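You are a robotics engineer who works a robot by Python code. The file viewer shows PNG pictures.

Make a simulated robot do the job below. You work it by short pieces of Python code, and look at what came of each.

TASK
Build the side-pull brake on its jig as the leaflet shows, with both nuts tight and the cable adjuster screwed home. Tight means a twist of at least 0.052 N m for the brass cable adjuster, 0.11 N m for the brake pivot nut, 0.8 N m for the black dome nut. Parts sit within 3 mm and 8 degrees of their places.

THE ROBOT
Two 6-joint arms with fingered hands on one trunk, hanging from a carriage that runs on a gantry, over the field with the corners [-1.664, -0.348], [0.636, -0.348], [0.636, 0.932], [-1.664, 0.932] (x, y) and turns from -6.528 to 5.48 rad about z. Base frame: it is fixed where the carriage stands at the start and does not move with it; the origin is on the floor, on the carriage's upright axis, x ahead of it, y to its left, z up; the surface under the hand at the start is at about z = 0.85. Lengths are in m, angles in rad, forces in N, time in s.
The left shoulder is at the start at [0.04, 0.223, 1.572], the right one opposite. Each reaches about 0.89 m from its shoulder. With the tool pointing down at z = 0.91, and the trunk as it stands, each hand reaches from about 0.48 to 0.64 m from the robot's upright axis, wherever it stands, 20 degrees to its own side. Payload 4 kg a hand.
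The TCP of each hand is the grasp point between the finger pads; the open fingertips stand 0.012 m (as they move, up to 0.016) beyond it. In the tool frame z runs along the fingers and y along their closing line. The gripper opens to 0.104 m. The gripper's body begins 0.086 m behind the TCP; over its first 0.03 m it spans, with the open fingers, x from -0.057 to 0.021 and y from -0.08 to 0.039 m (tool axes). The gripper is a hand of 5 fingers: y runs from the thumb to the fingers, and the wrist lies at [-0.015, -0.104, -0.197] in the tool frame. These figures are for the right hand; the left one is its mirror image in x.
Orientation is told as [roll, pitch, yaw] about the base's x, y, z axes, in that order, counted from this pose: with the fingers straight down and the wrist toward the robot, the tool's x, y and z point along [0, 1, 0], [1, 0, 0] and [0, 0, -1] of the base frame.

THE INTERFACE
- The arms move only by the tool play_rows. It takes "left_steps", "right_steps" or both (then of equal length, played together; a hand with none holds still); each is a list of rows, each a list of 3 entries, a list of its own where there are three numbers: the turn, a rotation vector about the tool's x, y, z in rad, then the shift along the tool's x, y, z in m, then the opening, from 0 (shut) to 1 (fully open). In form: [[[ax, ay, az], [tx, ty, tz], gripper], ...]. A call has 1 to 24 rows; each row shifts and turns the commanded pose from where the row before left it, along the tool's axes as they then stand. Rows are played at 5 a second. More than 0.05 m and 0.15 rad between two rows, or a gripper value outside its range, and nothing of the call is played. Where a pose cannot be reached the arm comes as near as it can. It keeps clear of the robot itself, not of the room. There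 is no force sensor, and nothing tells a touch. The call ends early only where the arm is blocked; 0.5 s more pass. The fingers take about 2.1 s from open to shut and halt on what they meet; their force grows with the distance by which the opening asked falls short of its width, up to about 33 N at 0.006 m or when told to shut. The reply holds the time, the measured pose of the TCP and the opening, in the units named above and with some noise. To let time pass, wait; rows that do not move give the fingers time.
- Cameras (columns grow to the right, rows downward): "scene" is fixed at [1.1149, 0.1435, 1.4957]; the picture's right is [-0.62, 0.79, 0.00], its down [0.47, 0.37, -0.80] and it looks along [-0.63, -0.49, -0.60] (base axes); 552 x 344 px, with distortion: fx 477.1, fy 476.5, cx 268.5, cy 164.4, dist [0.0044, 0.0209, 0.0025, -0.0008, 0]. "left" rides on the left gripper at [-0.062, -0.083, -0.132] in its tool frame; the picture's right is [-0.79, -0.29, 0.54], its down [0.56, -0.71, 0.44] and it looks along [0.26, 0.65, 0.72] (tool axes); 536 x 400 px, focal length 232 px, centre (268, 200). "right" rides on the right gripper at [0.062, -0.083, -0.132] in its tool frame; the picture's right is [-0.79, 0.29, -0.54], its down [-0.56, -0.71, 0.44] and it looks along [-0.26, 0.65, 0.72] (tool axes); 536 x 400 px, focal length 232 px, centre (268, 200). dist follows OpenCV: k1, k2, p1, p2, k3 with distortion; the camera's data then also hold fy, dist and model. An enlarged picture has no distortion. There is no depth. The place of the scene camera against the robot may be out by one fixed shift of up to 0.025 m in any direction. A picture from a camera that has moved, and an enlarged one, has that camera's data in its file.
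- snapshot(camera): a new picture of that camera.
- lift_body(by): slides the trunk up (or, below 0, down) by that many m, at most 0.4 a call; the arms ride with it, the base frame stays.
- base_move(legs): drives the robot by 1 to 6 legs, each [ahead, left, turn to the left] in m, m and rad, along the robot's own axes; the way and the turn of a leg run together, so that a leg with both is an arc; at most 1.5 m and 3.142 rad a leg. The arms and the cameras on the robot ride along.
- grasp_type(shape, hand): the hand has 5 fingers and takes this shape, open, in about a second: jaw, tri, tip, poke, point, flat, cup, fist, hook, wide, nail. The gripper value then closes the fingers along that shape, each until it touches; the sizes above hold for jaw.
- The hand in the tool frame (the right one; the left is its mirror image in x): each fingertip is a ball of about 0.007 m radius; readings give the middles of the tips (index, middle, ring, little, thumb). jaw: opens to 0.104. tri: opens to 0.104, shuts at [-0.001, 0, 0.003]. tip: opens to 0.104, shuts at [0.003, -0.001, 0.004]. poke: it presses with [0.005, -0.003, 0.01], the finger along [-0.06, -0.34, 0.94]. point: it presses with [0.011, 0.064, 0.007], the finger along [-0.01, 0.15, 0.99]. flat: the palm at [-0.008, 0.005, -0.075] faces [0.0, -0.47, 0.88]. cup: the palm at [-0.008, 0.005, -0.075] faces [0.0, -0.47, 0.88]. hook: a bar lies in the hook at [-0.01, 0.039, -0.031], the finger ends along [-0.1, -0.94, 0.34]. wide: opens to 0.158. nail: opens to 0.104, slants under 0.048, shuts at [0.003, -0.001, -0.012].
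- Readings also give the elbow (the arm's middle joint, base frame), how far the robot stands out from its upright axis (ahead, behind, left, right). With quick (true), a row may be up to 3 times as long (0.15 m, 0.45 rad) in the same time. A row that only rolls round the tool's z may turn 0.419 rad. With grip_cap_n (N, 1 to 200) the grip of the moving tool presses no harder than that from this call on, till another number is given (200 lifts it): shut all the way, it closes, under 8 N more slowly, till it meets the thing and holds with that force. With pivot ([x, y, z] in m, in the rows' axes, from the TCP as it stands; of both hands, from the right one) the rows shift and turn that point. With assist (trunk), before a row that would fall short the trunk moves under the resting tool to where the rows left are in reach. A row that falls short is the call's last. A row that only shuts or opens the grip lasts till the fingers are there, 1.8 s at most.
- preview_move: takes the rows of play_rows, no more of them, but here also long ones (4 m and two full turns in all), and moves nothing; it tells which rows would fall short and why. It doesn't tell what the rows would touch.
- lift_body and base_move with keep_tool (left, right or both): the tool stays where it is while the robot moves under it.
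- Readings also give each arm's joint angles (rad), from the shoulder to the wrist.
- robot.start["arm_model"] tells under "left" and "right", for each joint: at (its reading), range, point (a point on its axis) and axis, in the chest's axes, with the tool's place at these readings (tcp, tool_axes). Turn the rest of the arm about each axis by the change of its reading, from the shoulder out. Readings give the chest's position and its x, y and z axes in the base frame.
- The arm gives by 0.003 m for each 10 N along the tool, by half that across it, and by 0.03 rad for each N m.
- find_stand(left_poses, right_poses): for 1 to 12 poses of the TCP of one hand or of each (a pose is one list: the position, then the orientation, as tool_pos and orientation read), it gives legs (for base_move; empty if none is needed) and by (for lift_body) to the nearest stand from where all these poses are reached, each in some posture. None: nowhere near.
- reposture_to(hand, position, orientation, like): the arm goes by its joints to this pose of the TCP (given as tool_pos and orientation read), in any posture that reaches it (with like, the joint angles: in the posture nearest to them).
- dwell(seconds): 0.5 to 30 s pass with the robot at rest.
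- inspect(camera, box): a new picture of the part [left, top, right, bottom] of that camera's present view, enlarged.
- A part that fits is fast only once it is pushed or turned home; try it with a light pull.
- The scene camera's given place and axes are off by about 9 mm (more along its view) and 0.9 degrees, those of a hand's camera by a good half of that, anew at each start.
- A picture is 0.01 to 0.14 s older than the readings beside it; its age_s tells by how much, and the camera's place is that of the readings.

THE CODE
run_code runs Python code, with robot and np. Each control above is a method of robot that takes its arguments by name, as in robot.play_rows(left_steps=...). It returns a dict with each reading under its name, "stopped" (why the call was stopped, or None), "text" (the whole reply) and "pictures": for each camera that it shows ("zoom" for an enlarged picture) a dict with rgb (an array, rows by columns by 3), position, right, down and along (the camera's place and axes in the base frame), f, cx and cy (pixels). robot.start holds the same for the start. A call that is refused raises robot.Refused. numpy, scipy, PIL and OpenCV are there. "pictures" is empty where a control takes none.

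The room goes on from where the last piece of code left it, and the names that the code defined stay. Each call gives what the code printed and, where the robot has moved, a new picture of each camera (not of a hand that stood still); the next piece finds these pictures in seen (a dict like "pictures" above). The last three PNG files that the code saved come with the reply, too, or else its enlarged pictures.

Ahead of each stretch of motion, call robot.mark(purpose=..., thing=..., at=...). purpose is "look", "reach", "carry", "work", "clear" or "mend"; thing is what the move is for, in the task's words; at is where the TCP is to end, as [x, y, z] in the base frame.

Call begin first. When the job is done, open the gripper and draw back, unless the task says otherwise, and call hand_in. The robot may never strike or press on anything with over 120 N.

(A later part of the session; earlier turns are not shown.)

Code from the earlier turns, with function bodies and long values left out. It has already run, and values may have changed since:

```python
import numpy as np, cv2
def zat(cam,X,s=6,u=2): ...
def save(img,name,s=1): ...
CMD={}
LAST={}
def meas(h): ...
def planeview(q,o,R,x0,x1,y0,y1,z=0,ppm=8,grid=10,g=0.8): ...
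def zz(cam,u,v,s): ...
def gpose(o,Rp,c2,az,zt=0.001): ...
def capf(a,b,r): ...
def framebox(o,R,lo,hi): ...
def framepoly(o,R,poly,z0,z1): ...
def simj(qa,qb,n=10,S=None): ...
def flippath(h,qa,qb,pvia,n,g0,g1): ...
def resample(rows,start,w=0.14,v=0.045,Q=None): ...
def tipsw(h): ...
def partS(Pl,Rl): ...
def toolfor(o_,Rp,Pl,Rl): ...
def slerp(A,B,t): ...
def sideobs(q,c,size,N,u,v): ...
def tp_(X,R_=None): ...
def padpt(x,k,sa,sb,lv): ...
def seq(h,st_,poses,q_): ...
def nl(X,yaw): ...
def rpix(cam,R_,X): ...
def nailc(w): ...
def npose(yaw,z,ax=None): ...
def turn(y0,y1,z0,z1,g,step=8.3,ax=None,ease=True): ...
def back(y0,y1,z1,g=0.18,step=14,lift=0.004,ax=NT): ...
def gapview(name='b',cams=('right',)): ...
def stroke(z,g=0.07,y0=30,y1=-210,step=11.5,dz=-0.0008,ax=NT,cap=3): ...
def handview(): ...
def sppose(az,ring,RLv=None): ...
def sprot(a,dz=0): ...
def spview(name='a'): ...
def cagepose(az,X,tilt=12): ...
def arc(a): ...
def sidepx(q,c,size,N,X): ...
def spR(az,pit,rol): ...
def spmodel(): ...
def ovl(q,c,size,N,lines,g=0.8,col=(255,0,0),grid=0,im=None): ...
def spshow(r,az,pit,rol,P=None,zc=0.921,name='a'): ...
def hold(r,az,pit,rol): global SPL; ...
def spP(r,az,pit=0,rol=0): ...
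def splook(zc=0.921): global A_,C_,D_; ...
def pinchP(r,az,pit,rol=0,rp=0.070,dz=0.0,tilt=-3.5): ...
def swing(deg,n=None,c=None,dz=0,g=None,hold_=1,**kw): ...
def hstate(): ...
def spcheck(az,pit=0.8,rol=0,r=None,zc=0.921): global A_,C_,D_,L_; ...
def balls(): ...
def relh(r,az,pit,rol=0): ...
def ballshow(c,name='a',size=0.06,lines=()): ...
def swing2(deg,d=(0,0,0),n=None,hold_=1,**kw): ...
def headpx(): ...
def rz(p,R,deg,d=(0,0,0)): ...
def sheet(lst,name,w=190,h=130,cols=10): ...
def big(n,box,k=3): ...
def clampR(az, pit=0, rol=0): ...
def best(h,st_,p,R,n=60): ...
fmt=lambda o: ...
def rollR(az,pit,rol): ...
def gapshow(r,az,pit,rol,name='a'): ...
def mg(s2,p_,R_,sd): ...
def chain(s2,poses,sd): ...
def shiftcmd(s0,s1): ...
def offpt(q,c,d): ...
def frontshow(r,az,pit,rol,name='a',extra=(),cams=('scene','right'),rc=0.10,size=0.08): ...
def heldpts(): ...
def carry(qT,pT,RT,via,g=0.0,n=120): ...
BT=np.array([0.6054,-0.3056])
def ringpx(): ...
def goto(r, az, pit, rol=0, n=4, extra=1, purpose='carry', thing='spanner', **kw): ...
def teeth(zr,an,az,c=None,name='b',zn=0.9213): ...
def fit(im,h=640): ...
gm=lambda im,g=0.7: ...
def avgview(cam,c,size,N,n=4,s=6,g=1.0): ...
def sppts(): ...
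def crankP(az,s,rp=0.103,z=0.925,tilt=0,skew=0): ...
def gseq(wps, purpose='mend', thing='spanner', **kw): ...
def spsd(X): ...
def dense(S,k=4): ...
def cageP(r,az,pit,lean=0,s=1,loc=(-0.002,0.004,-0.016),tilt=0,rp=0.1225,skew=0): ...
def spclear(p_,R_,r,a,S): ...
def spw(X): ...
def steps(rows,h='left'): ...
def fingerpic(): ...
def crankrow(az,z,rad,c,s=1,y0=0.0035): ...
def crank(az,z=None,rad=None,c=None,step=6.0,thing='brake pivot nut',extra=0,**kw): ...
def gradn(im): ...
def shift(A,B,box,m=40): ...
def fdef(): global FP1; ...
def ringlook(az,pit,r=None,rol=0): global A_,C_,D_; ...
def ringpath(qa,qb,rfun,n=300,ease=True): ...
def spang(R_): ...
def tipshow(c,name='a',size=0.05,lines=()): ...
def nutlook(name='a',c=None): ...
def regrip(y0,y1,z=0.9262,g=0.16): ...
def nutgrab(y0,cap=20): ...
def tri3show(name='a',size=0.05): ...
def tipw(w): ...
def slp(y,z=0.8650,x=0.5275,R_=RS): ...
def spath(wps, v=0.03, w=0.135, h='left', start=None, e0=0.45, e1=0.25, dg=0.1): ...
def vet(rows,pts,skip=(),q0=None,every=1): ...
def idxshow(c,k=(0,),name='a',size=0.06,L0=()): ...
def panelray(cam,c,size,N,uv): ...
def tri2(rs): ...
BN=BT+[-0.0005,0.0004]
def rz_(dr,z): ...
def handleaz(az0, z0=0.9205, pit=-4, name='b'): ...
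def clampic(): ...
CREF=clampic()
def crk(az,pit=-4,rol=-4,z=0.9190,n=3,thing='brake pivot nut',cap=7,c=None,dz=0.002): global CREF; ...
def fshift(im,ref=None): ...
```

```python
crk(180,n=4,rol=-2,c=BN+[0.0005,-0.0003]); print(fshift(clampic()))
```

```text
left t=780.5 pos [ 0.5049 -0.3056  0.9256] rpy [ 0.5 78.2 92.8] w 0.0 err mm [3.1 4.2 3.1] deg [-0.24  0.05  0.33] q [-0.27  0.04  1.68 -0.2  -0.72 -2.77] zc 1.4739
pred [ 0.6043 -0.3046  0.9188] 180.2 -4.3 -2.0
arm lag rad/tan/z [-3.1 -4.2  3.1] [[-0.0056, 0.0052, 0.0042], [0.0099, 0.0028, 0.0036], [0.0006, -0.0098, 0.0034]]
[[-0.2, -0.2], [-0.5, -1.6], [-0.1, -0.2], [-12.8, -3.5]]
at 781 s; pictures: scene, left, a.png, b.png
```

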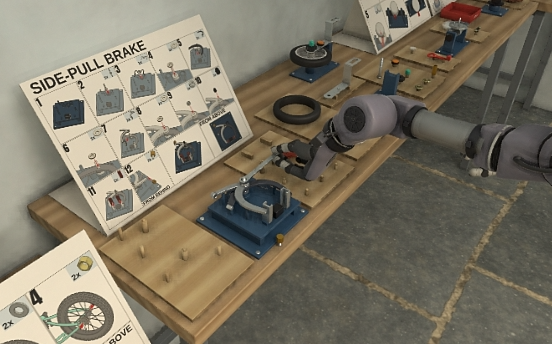

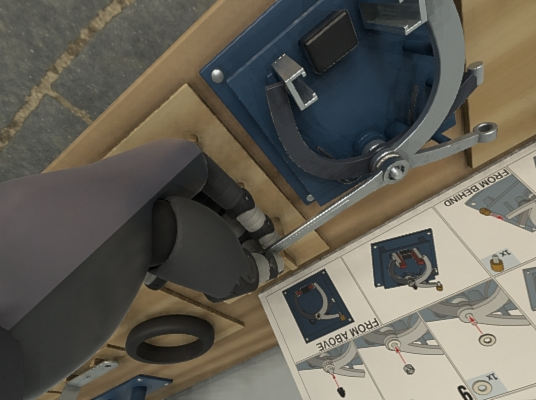

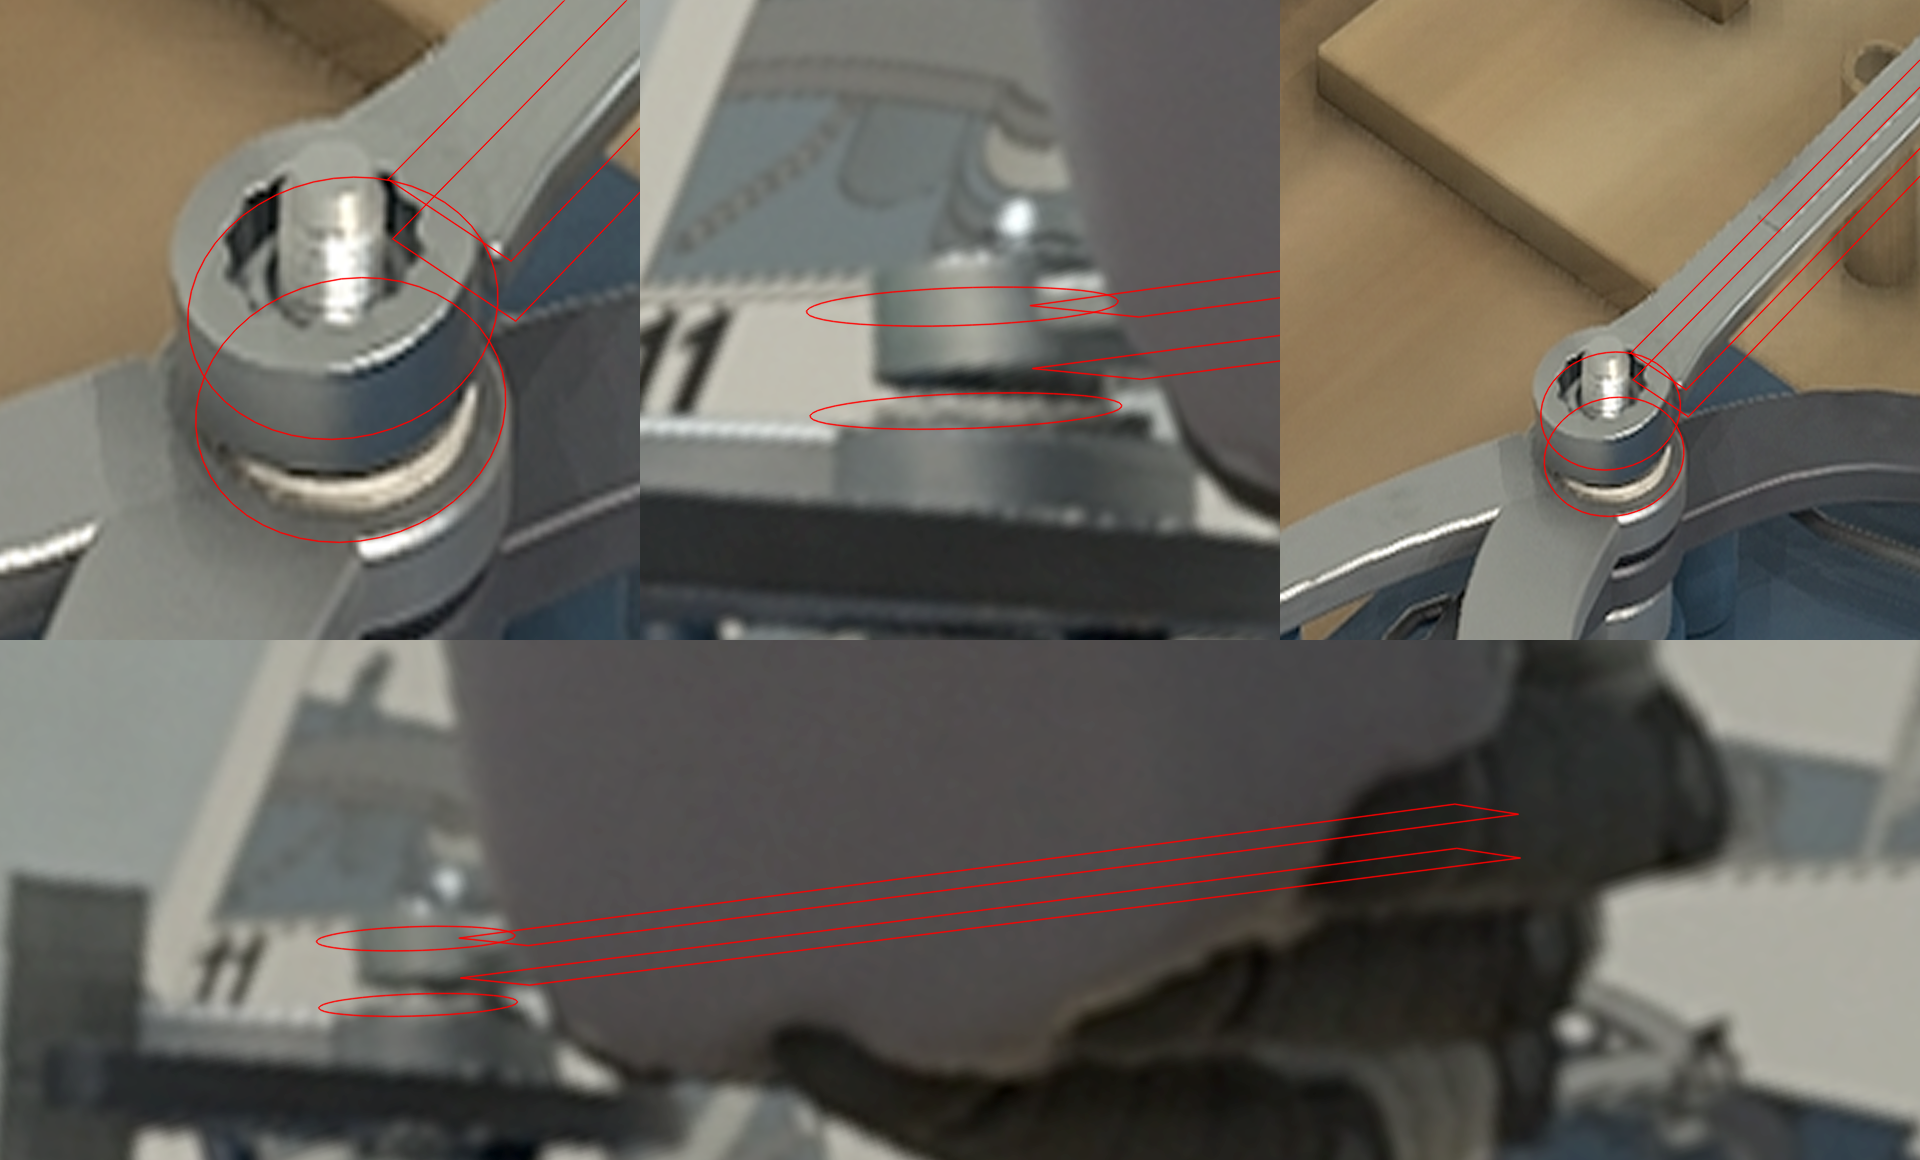

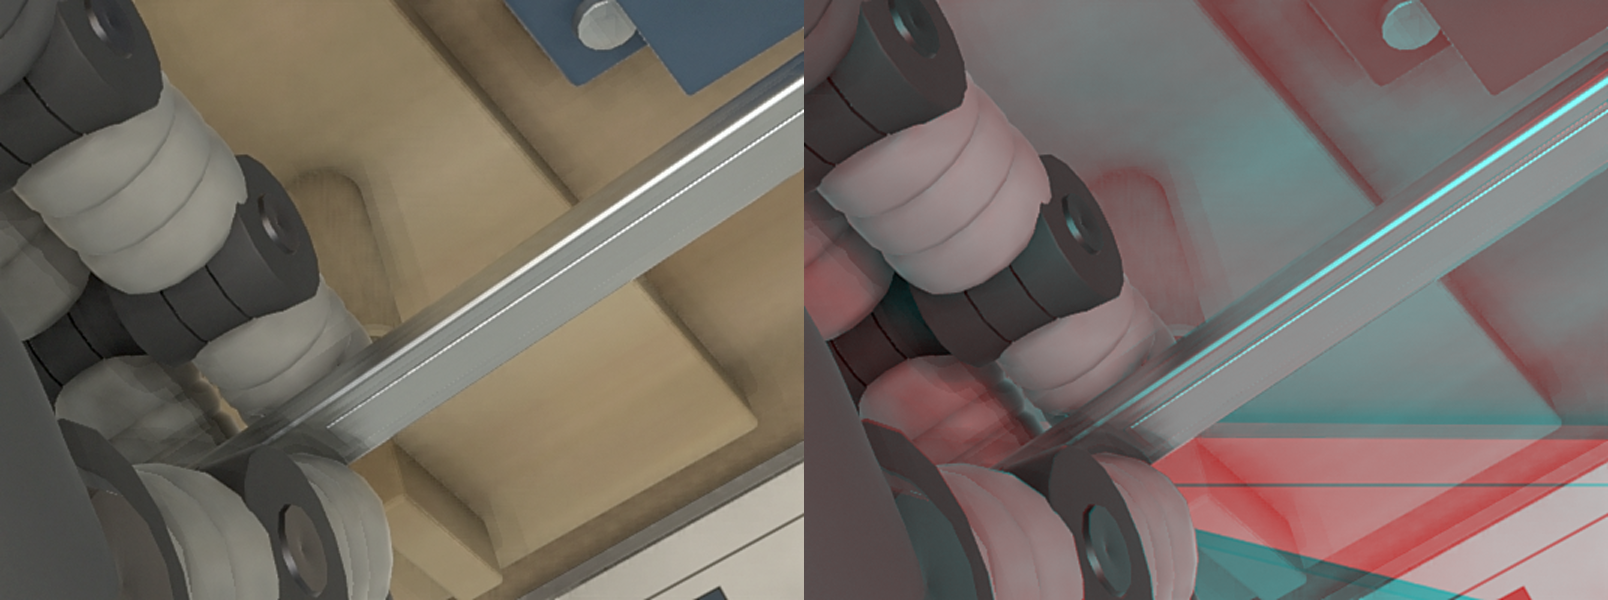

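```python
def springpic():
    c=np.r_[BT+[-0.012,0.012],0.897]; return ovl(zat('scene',c,6,3),c,0.07,900,[],g=0.6)
sp0=springpic()
pm,Rm=meas('left'); r0=pm+Rm@SPL[0]; rb=np.r_[r0[:2]+[0.0030,0.0],0]
gseq([(rb+[0,0,0.9195],183,-4,-2,2),(rb+[0,0,0.9195],183,-4,-2,1)],purpose='work',thing='brake pivot nut',grip_cap_n=7)
sp1=springpic(); save(np.hstack([sp0,sp1]),'b')
r_,az,pit,rol=splook(zc=0.921)
```

```text
left t=781.6 pos [ 0.5064 -0.3128  0.9266] rpy [-0.8 78.1 94. ] w 0.0 err mm [1.2 2.  3.7] deg [-0.23  0.04  0.06] q [-0.24  0.04  1.66 -0.25 -0.73 -2.71] zc 1.4736
pred [ 0.6056 -0.3074  0.9202] 182.7 -4.0 -2.0
at 782 s; pictures: scene, left, b.png, a.png
```

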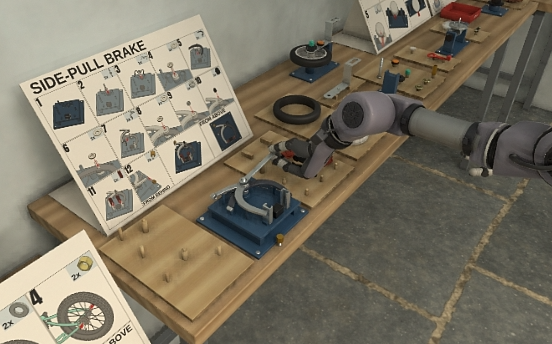

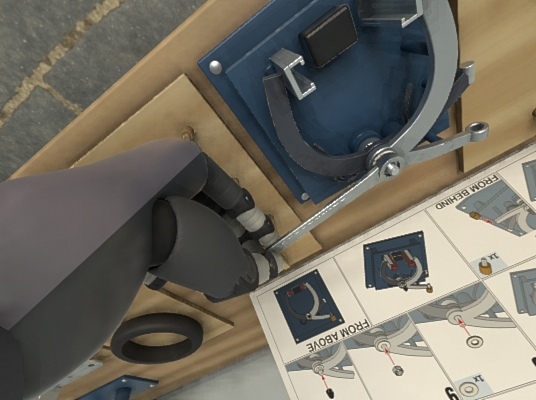

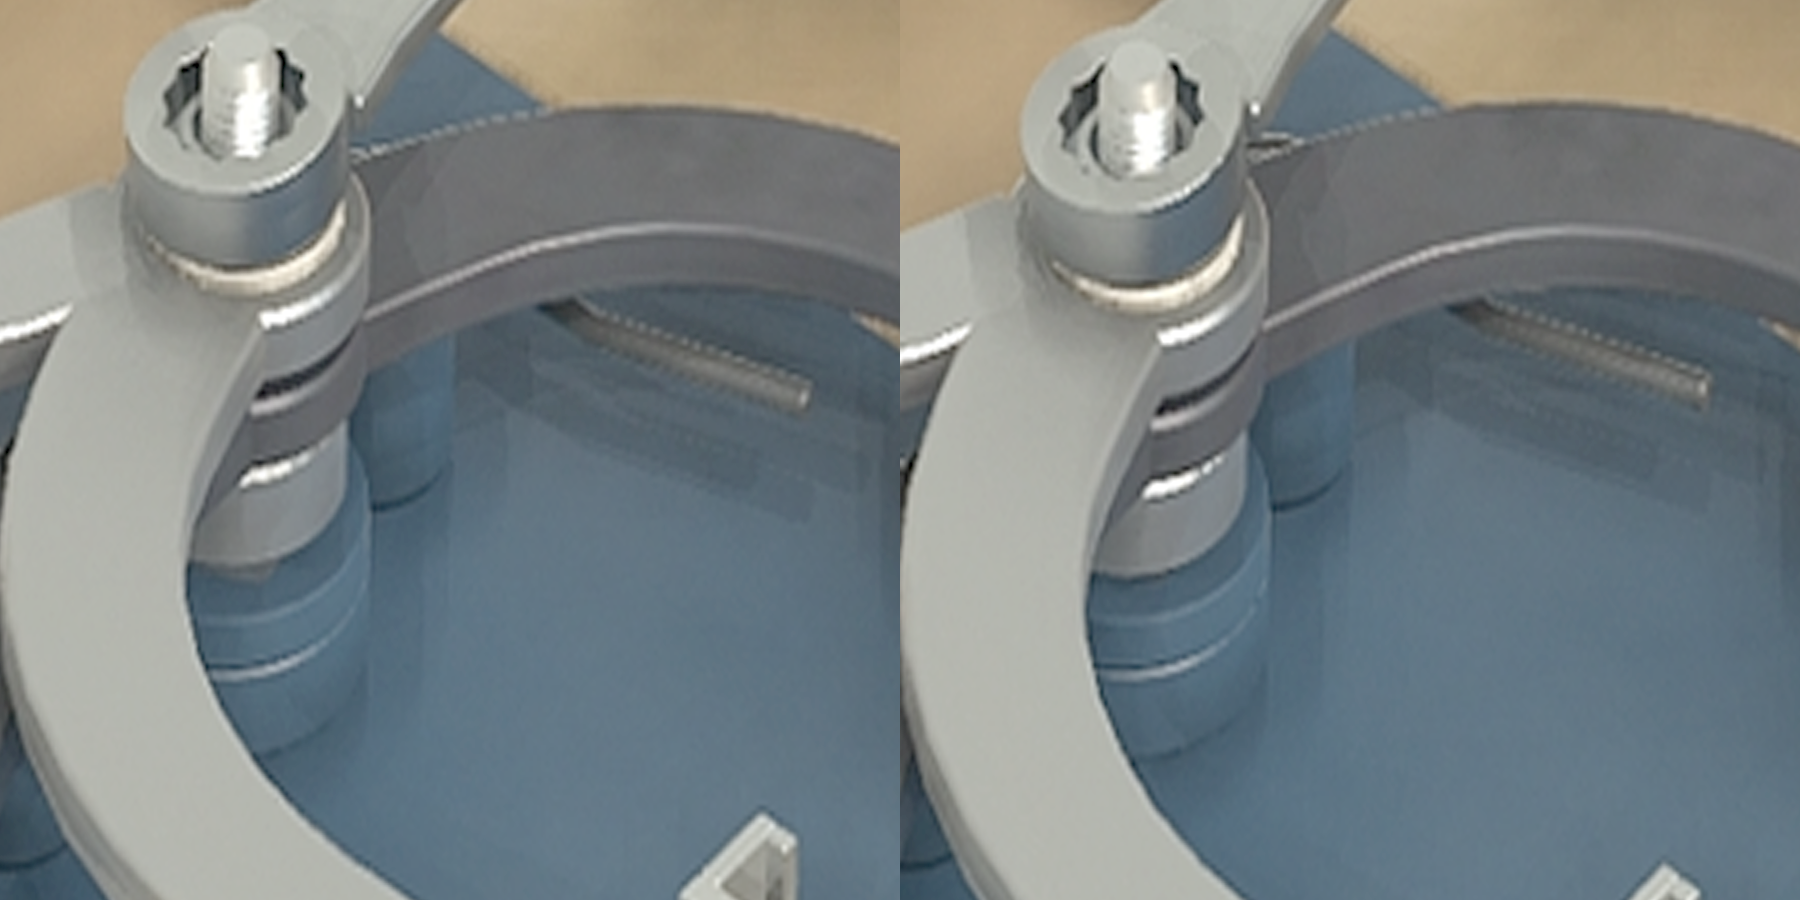

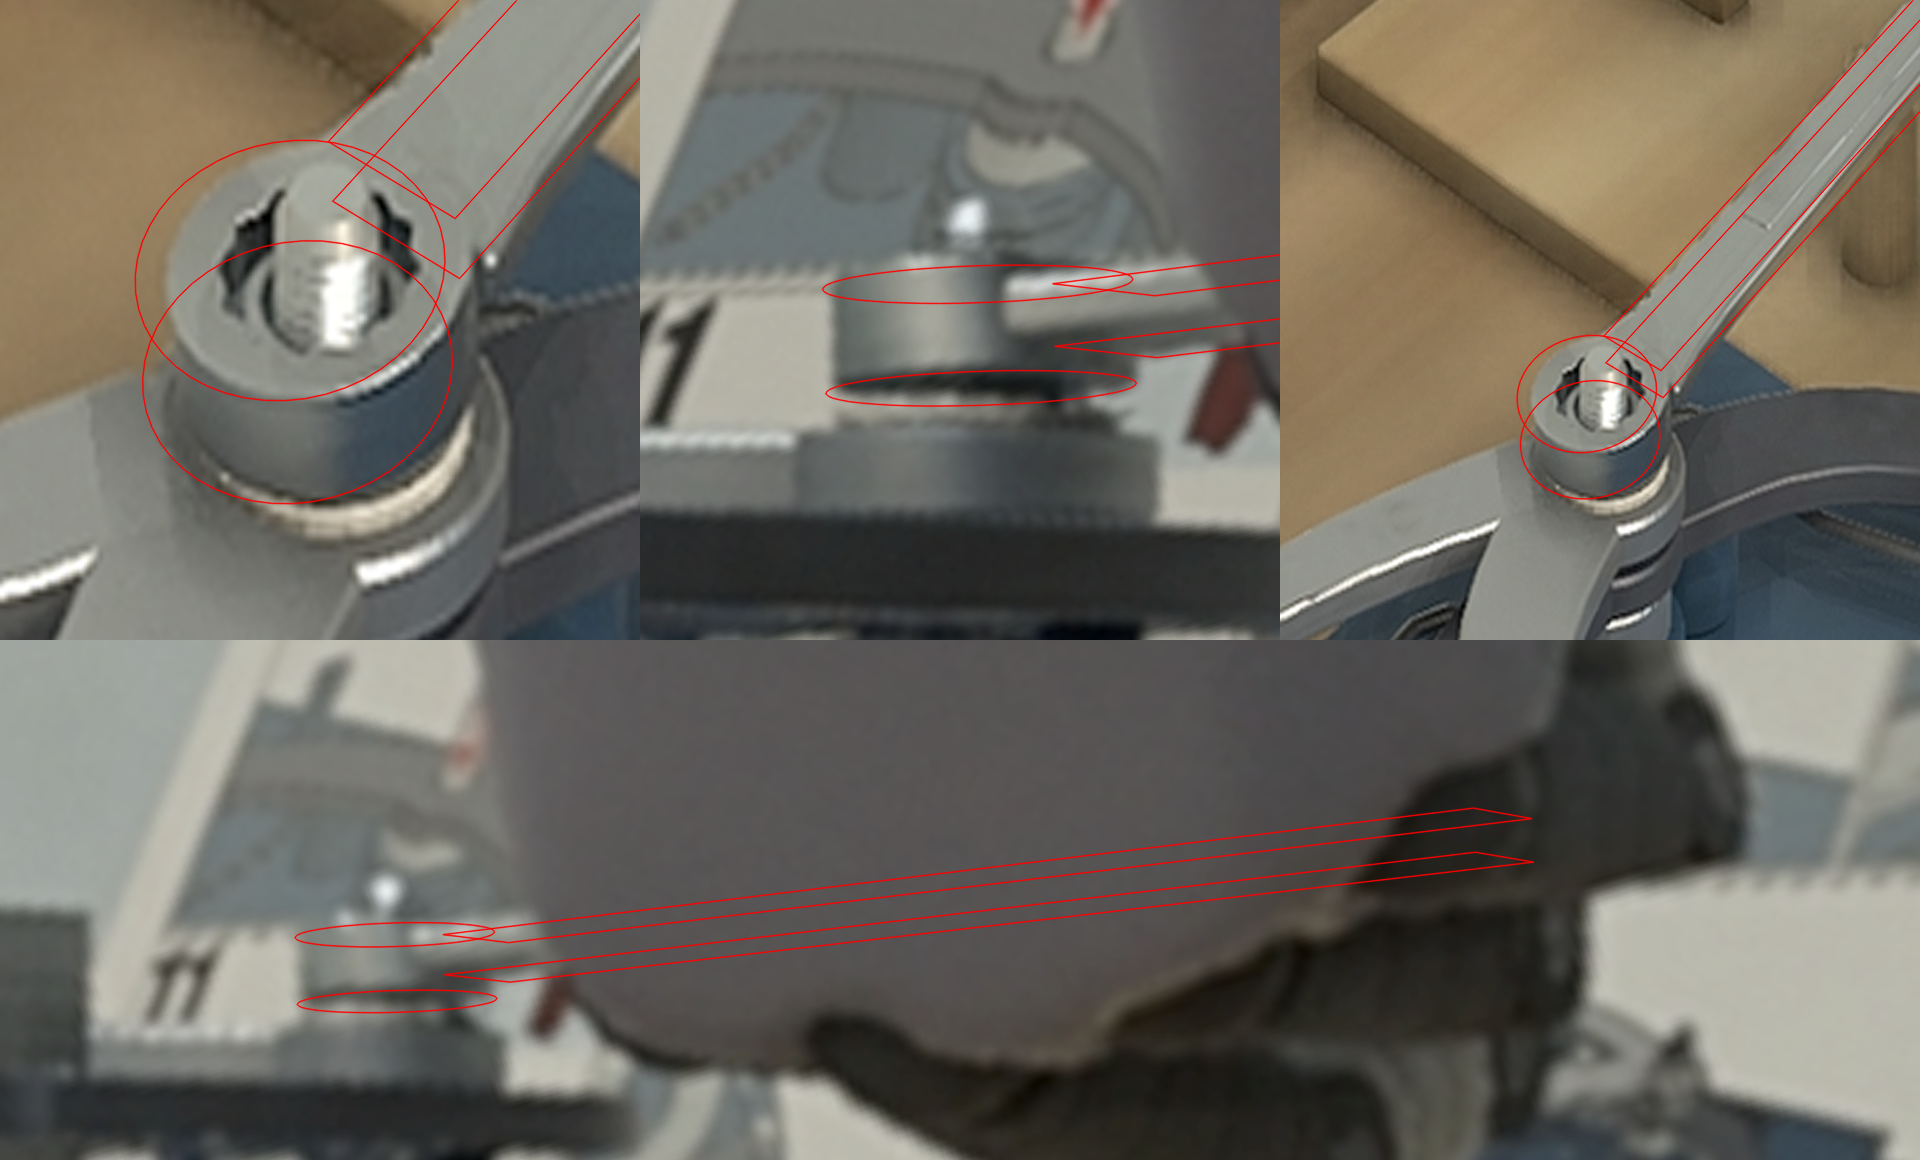

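```python
pm,Rm=meas('left'); r0=pm+Rm@SPL[0]; a0=spang(Rm)
hold(np.array([0.6044,-0.3056,0.9205]),a0[0]+1,a0[1],a0[2])
gseq([(np.r_[BN,0.9245],184.5,-2,-2,2),(np.r_[BN,0.9290],188,-2,-3,2),(np.r_[BN,0.9295],236,-2,-4,8),(np.r_[BN,0.9290],244,-1,-3,2),(np.r_[BN,0.9290],244,-1,-3,1)],purpose='carry',thing='spanner',grip_cap_n=7)
r_,az,pit,rol=splook(zc=0.921)
NUT1=avgview('right',np.r_[BT,0.917],0.03,1000,n=6); save(NUT1,'b')
```

```text
left t=785.1 pos [ 0.5642 -0.3936  0.9296] rpy [-13.6  76.7 141.9] w 0.0 err mm [0.5 2.3 3.6] deg [-0.18 -0.06  0.24] q [ 0.41 -0.01  0.81 -0.76 -1.2  -1.54] zc 1.4736
pred [ 0.6063 -0.3046  0.9286] 244.2 -1.1 -3.1
at 785 s; pictures: scene, left, a.png, b.png
```

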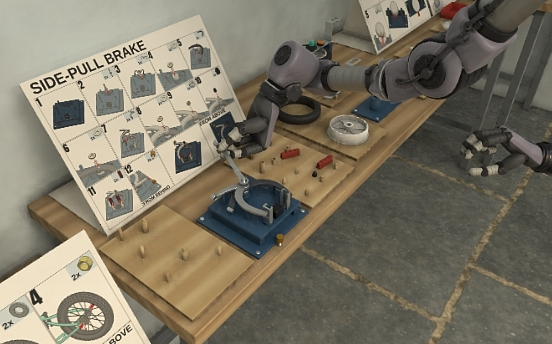

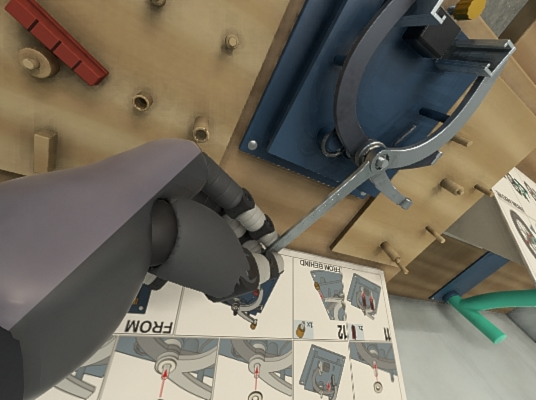

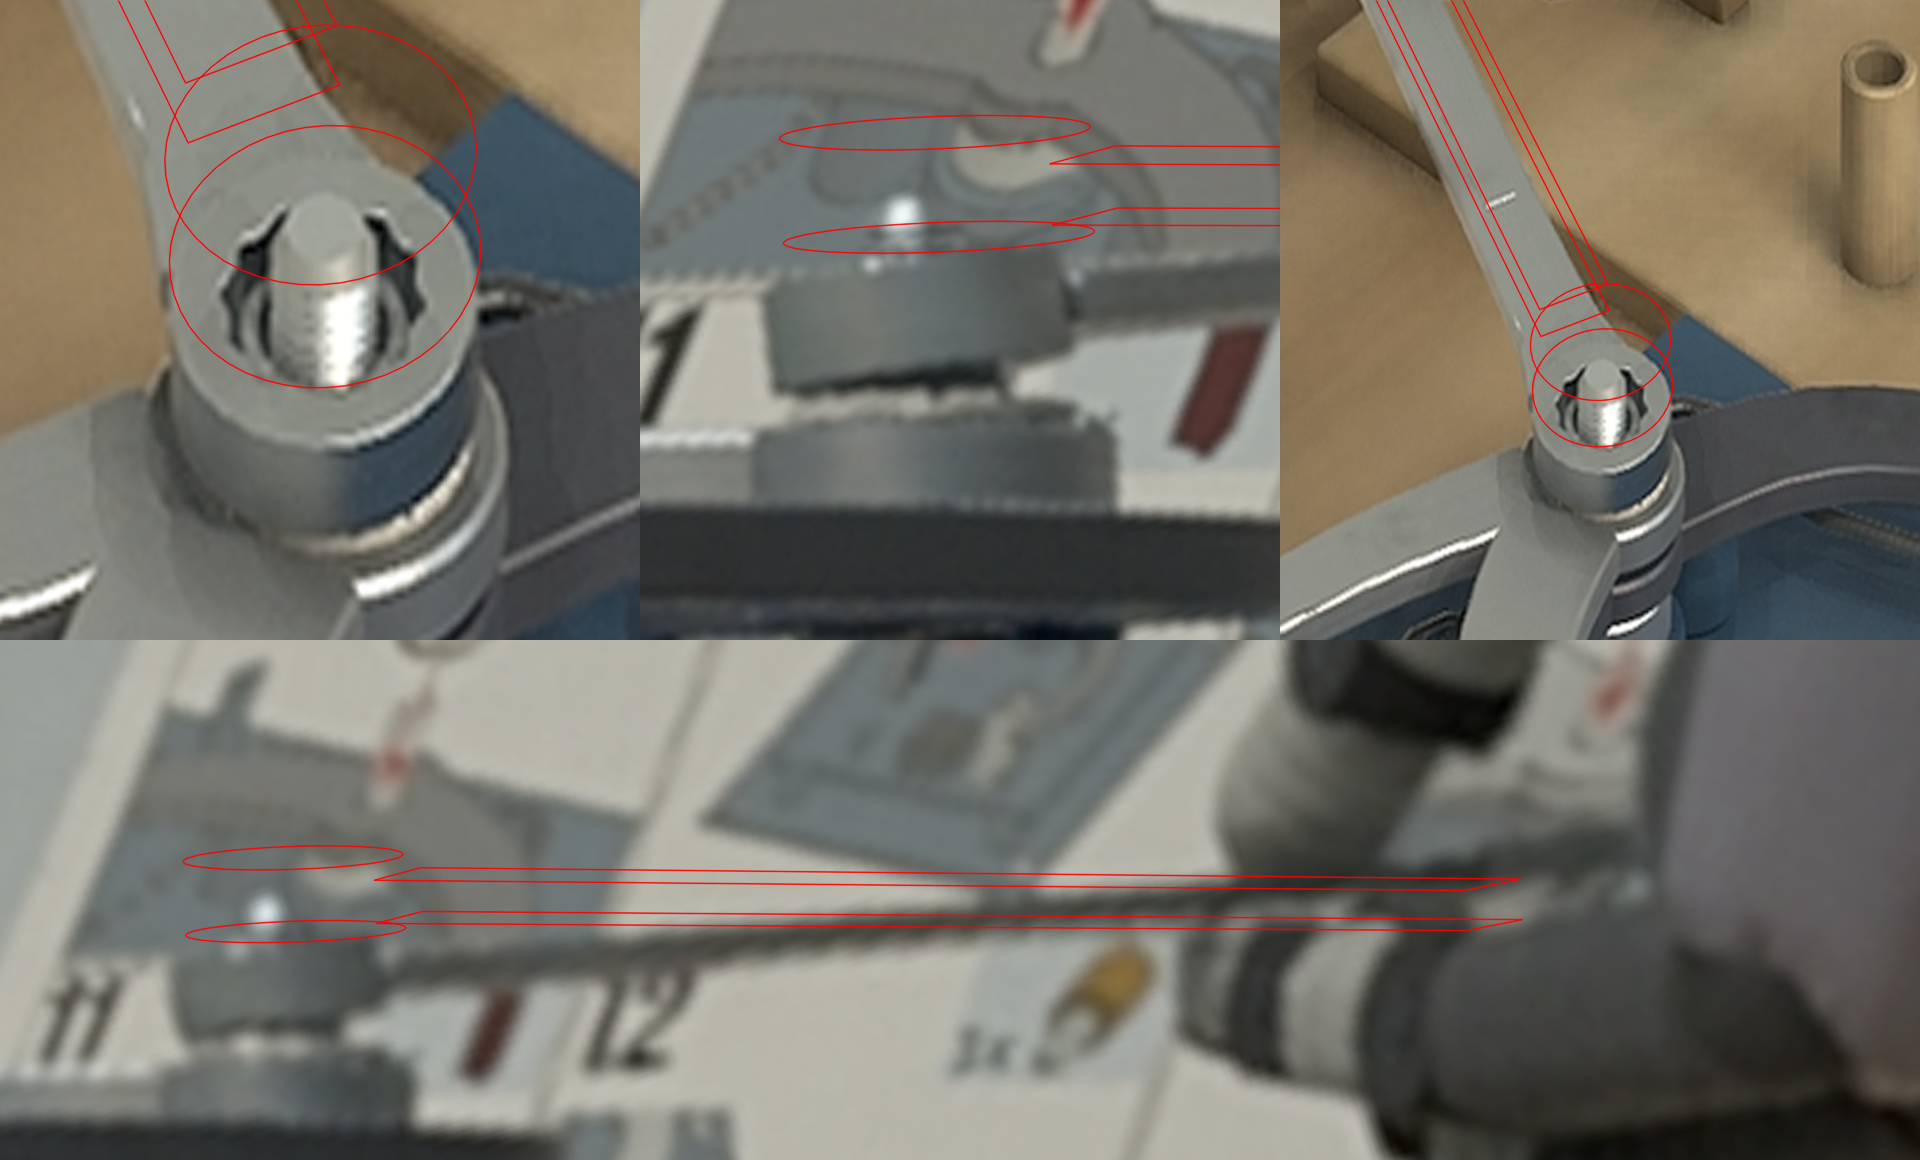

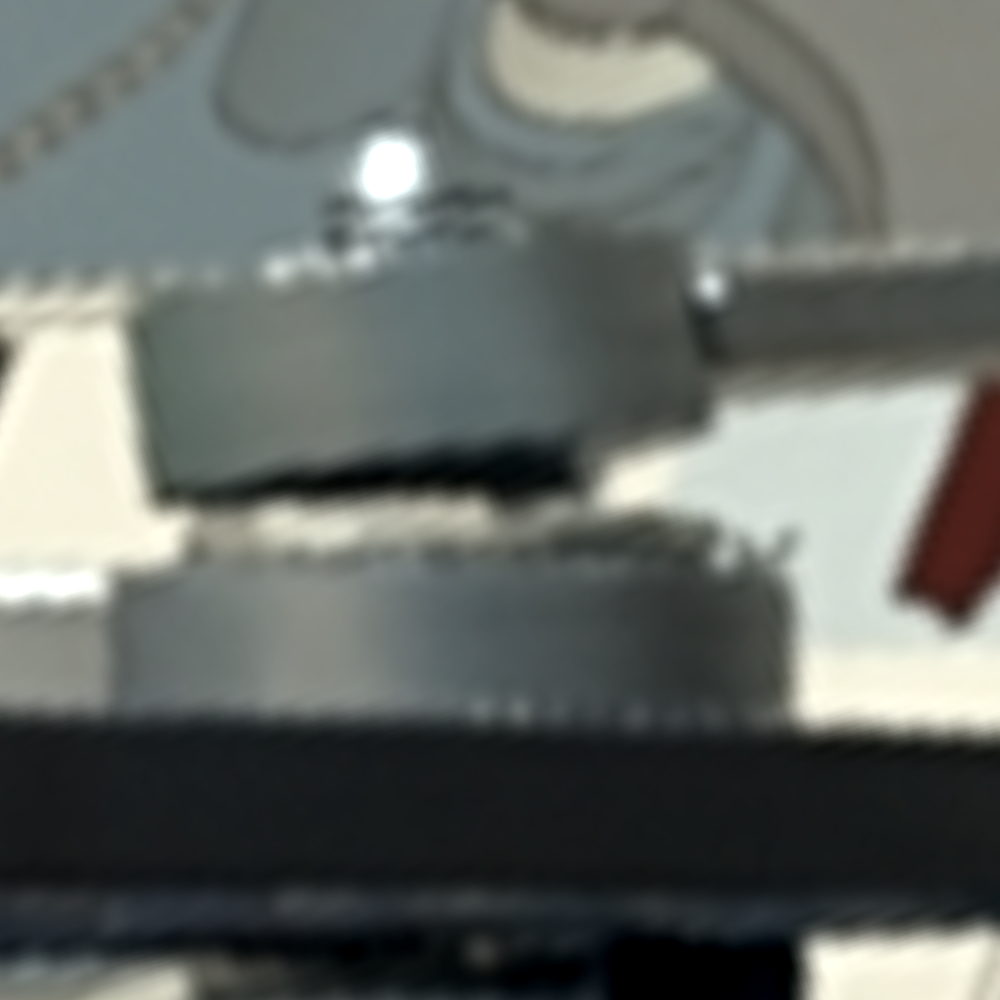

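```python
pm,Rm=meas('left'); r0=pm+Rm@SPL[0]; a0=spang(Rm)
c=BN+[-0.0006,-0.0006]
gseq([(np.r_[c,0.9205],238,-4,-4,2),(np.r_[c,0.9195],215,-4,-4,4),(np.r_[c+[0.0008,0],0.9195],192,-4,-3,4),(np.r_[c+[0.001,0],0.9195],187,-4,-2,2),(np.r_[c+[0.001,0],0.9195],187,-4,-2,1)],purpose='mend',thing='brake pivot nut',grip_cap_n=7)
r_,az,pit,rol=splook(zc=0.921); im=clampic(); save(np.hstack([im,np.dstack([CREF.mean(2),im.mean(2),im.mean(2)]).astype(np.uint8)]),'b'); CREF=im
```

```text
left t=788.0 pos [ 0.5094 -0.3162  0.926 ] rpy [-0.8 78.  97.3] w 0.0 err mm [4.  3.3 3.9] deg [0.01 0.14 0.3 ] q [-0.22  0.02  1.63 -0.32 -0.75 -2.63] zc 1.4736
pred [ 0.6069 -0.3033  0.92  ] 187.1 -4.0 -2.2
at 788 s; pictures: scene, left, a.png, b.png
```

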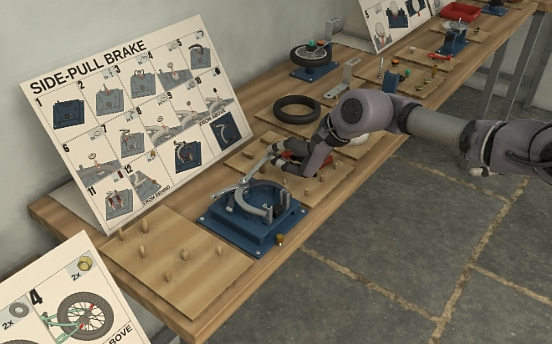

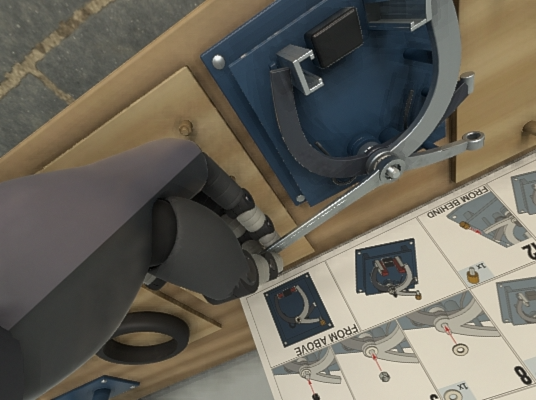

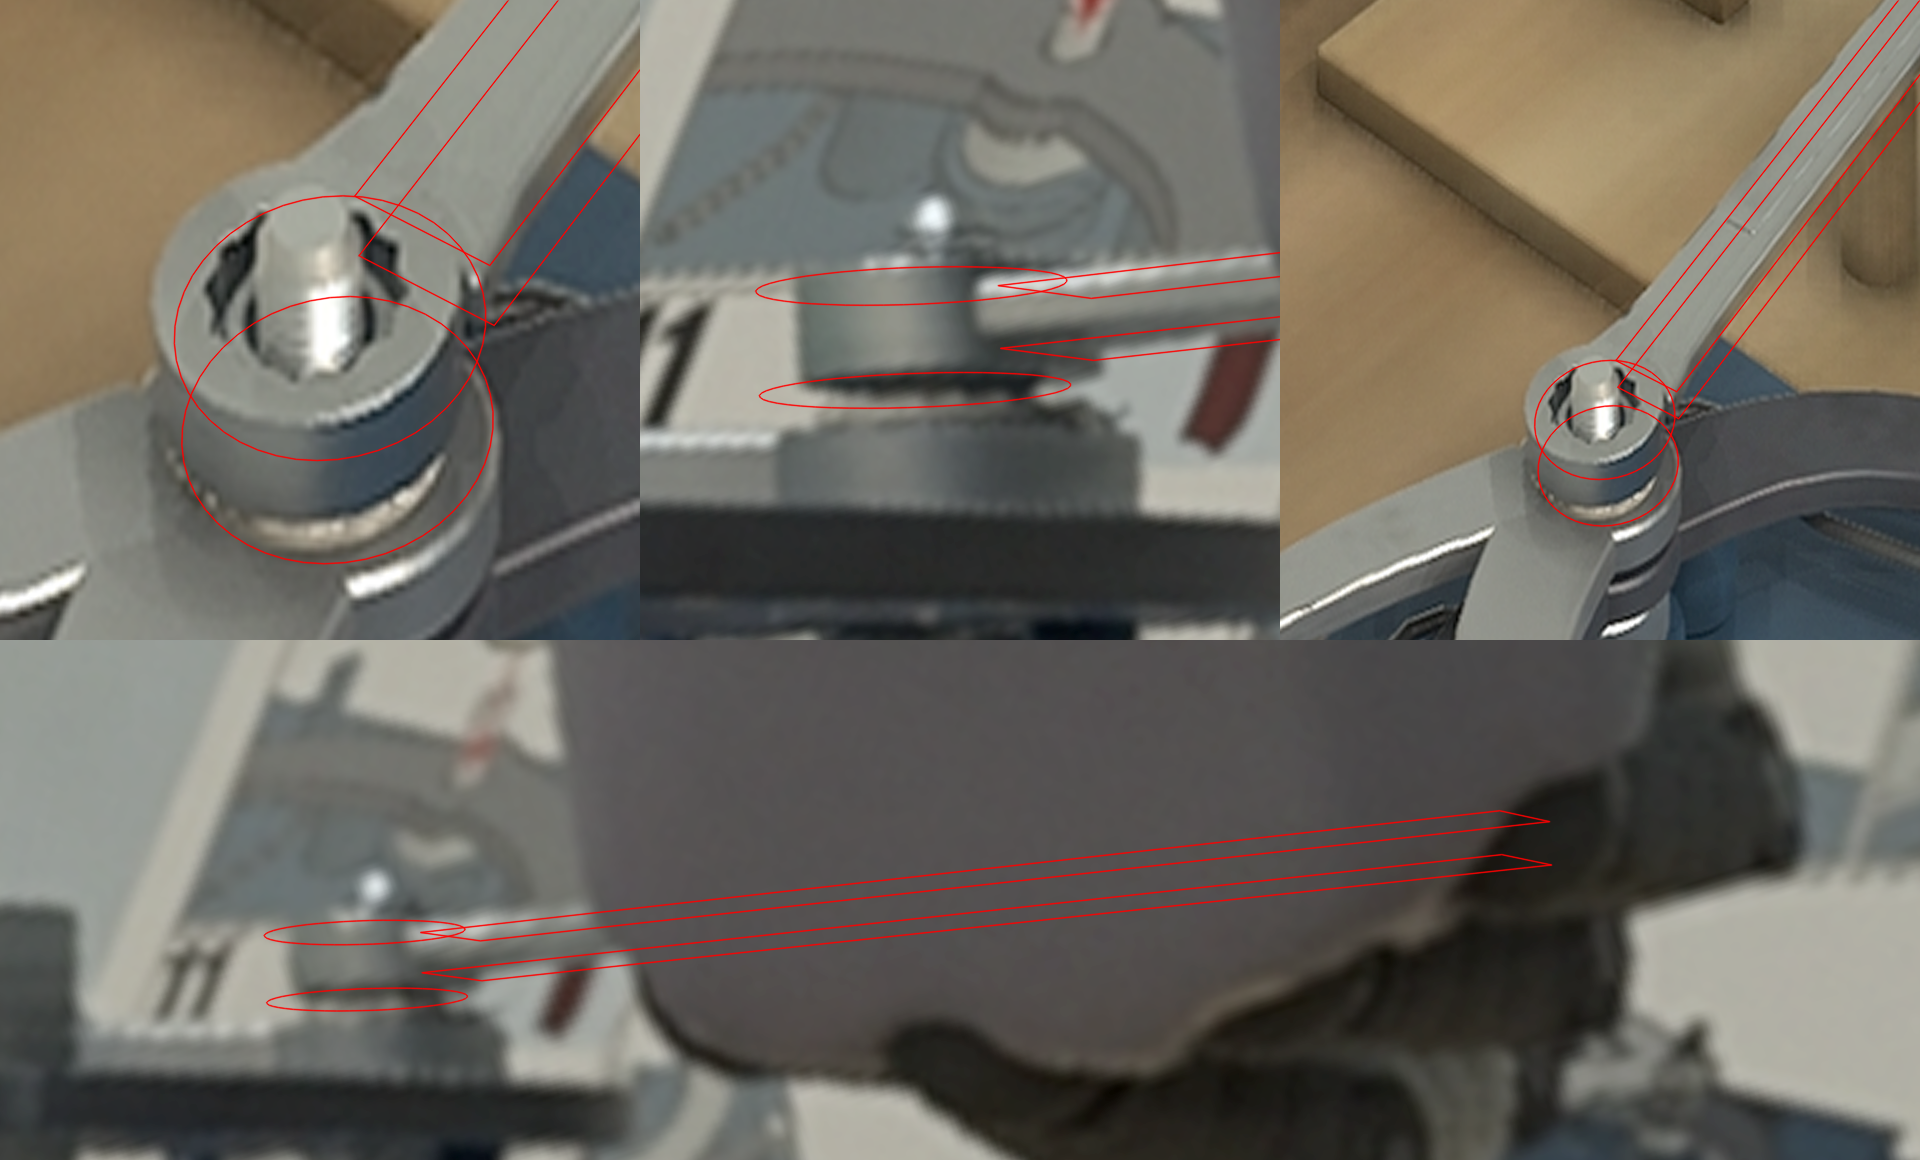

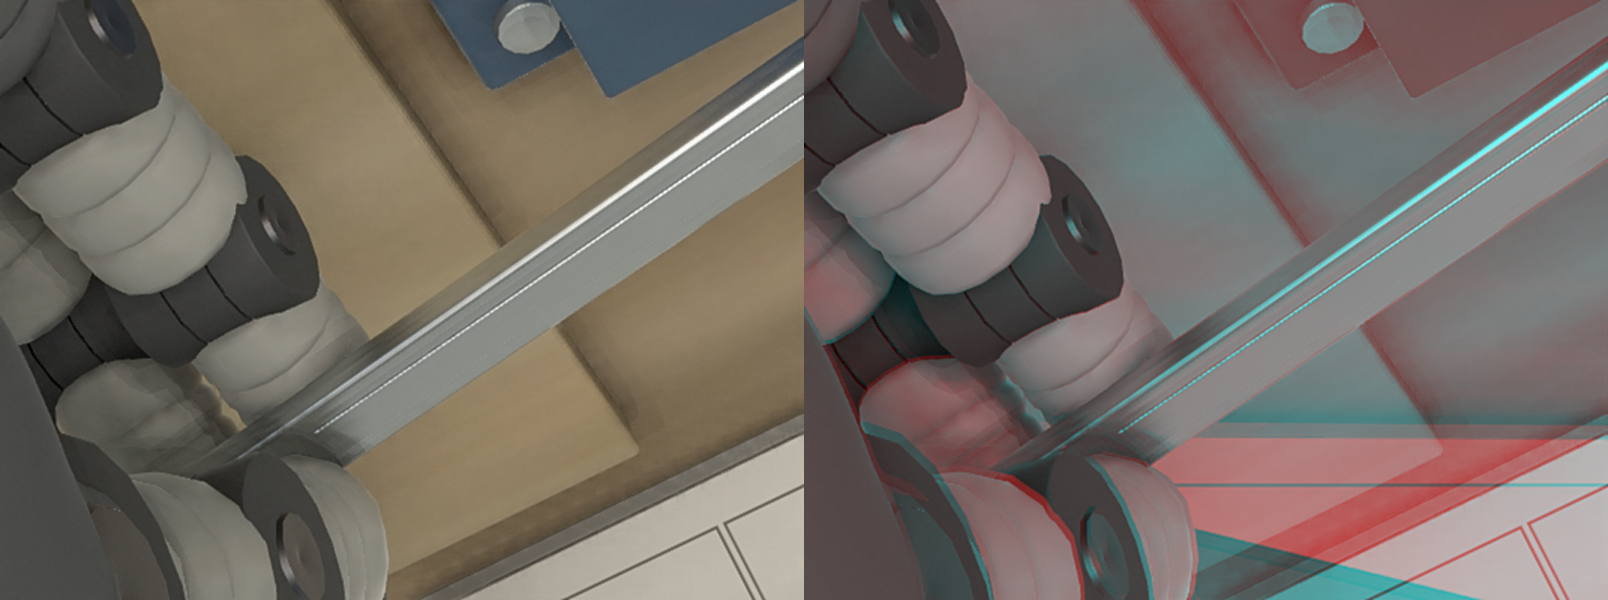

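```python
crk(175,n=5,rol=-1,cap=1.5,c=np.array([0.6064,-0.3038]),z=0.9195); print(fshift(clampic()))
```

```text
left t=789.4 pos [ 0.5072 -0.2955  0.9234] rpy [-1.5 79.2 84.6] w 0.0 err mm [3.4 3.  1.7] deg [-0.03  0.01  0.23] q [-0.32  0.1   1.72 -0.07 -0.67 -2.9 ] zc 1.4736
pred [ 0.6052 -0.3034  0.9176] 174.9 -3.9 -0.9
arm lag rad/tan/z [-3.1 -3.3  1.7] [[-0.0063, 0.0049, 0.0035], [0.0106, 0.0043, 0.0046], [-0.0001, -0.0112, 0.0031]]
[[0.6, -0.4], [7.2, 1.7], [-0.1, 0.1], [12.0, 0.1]]
at 789 s; pictures: scene, left, a.png, b.png
```

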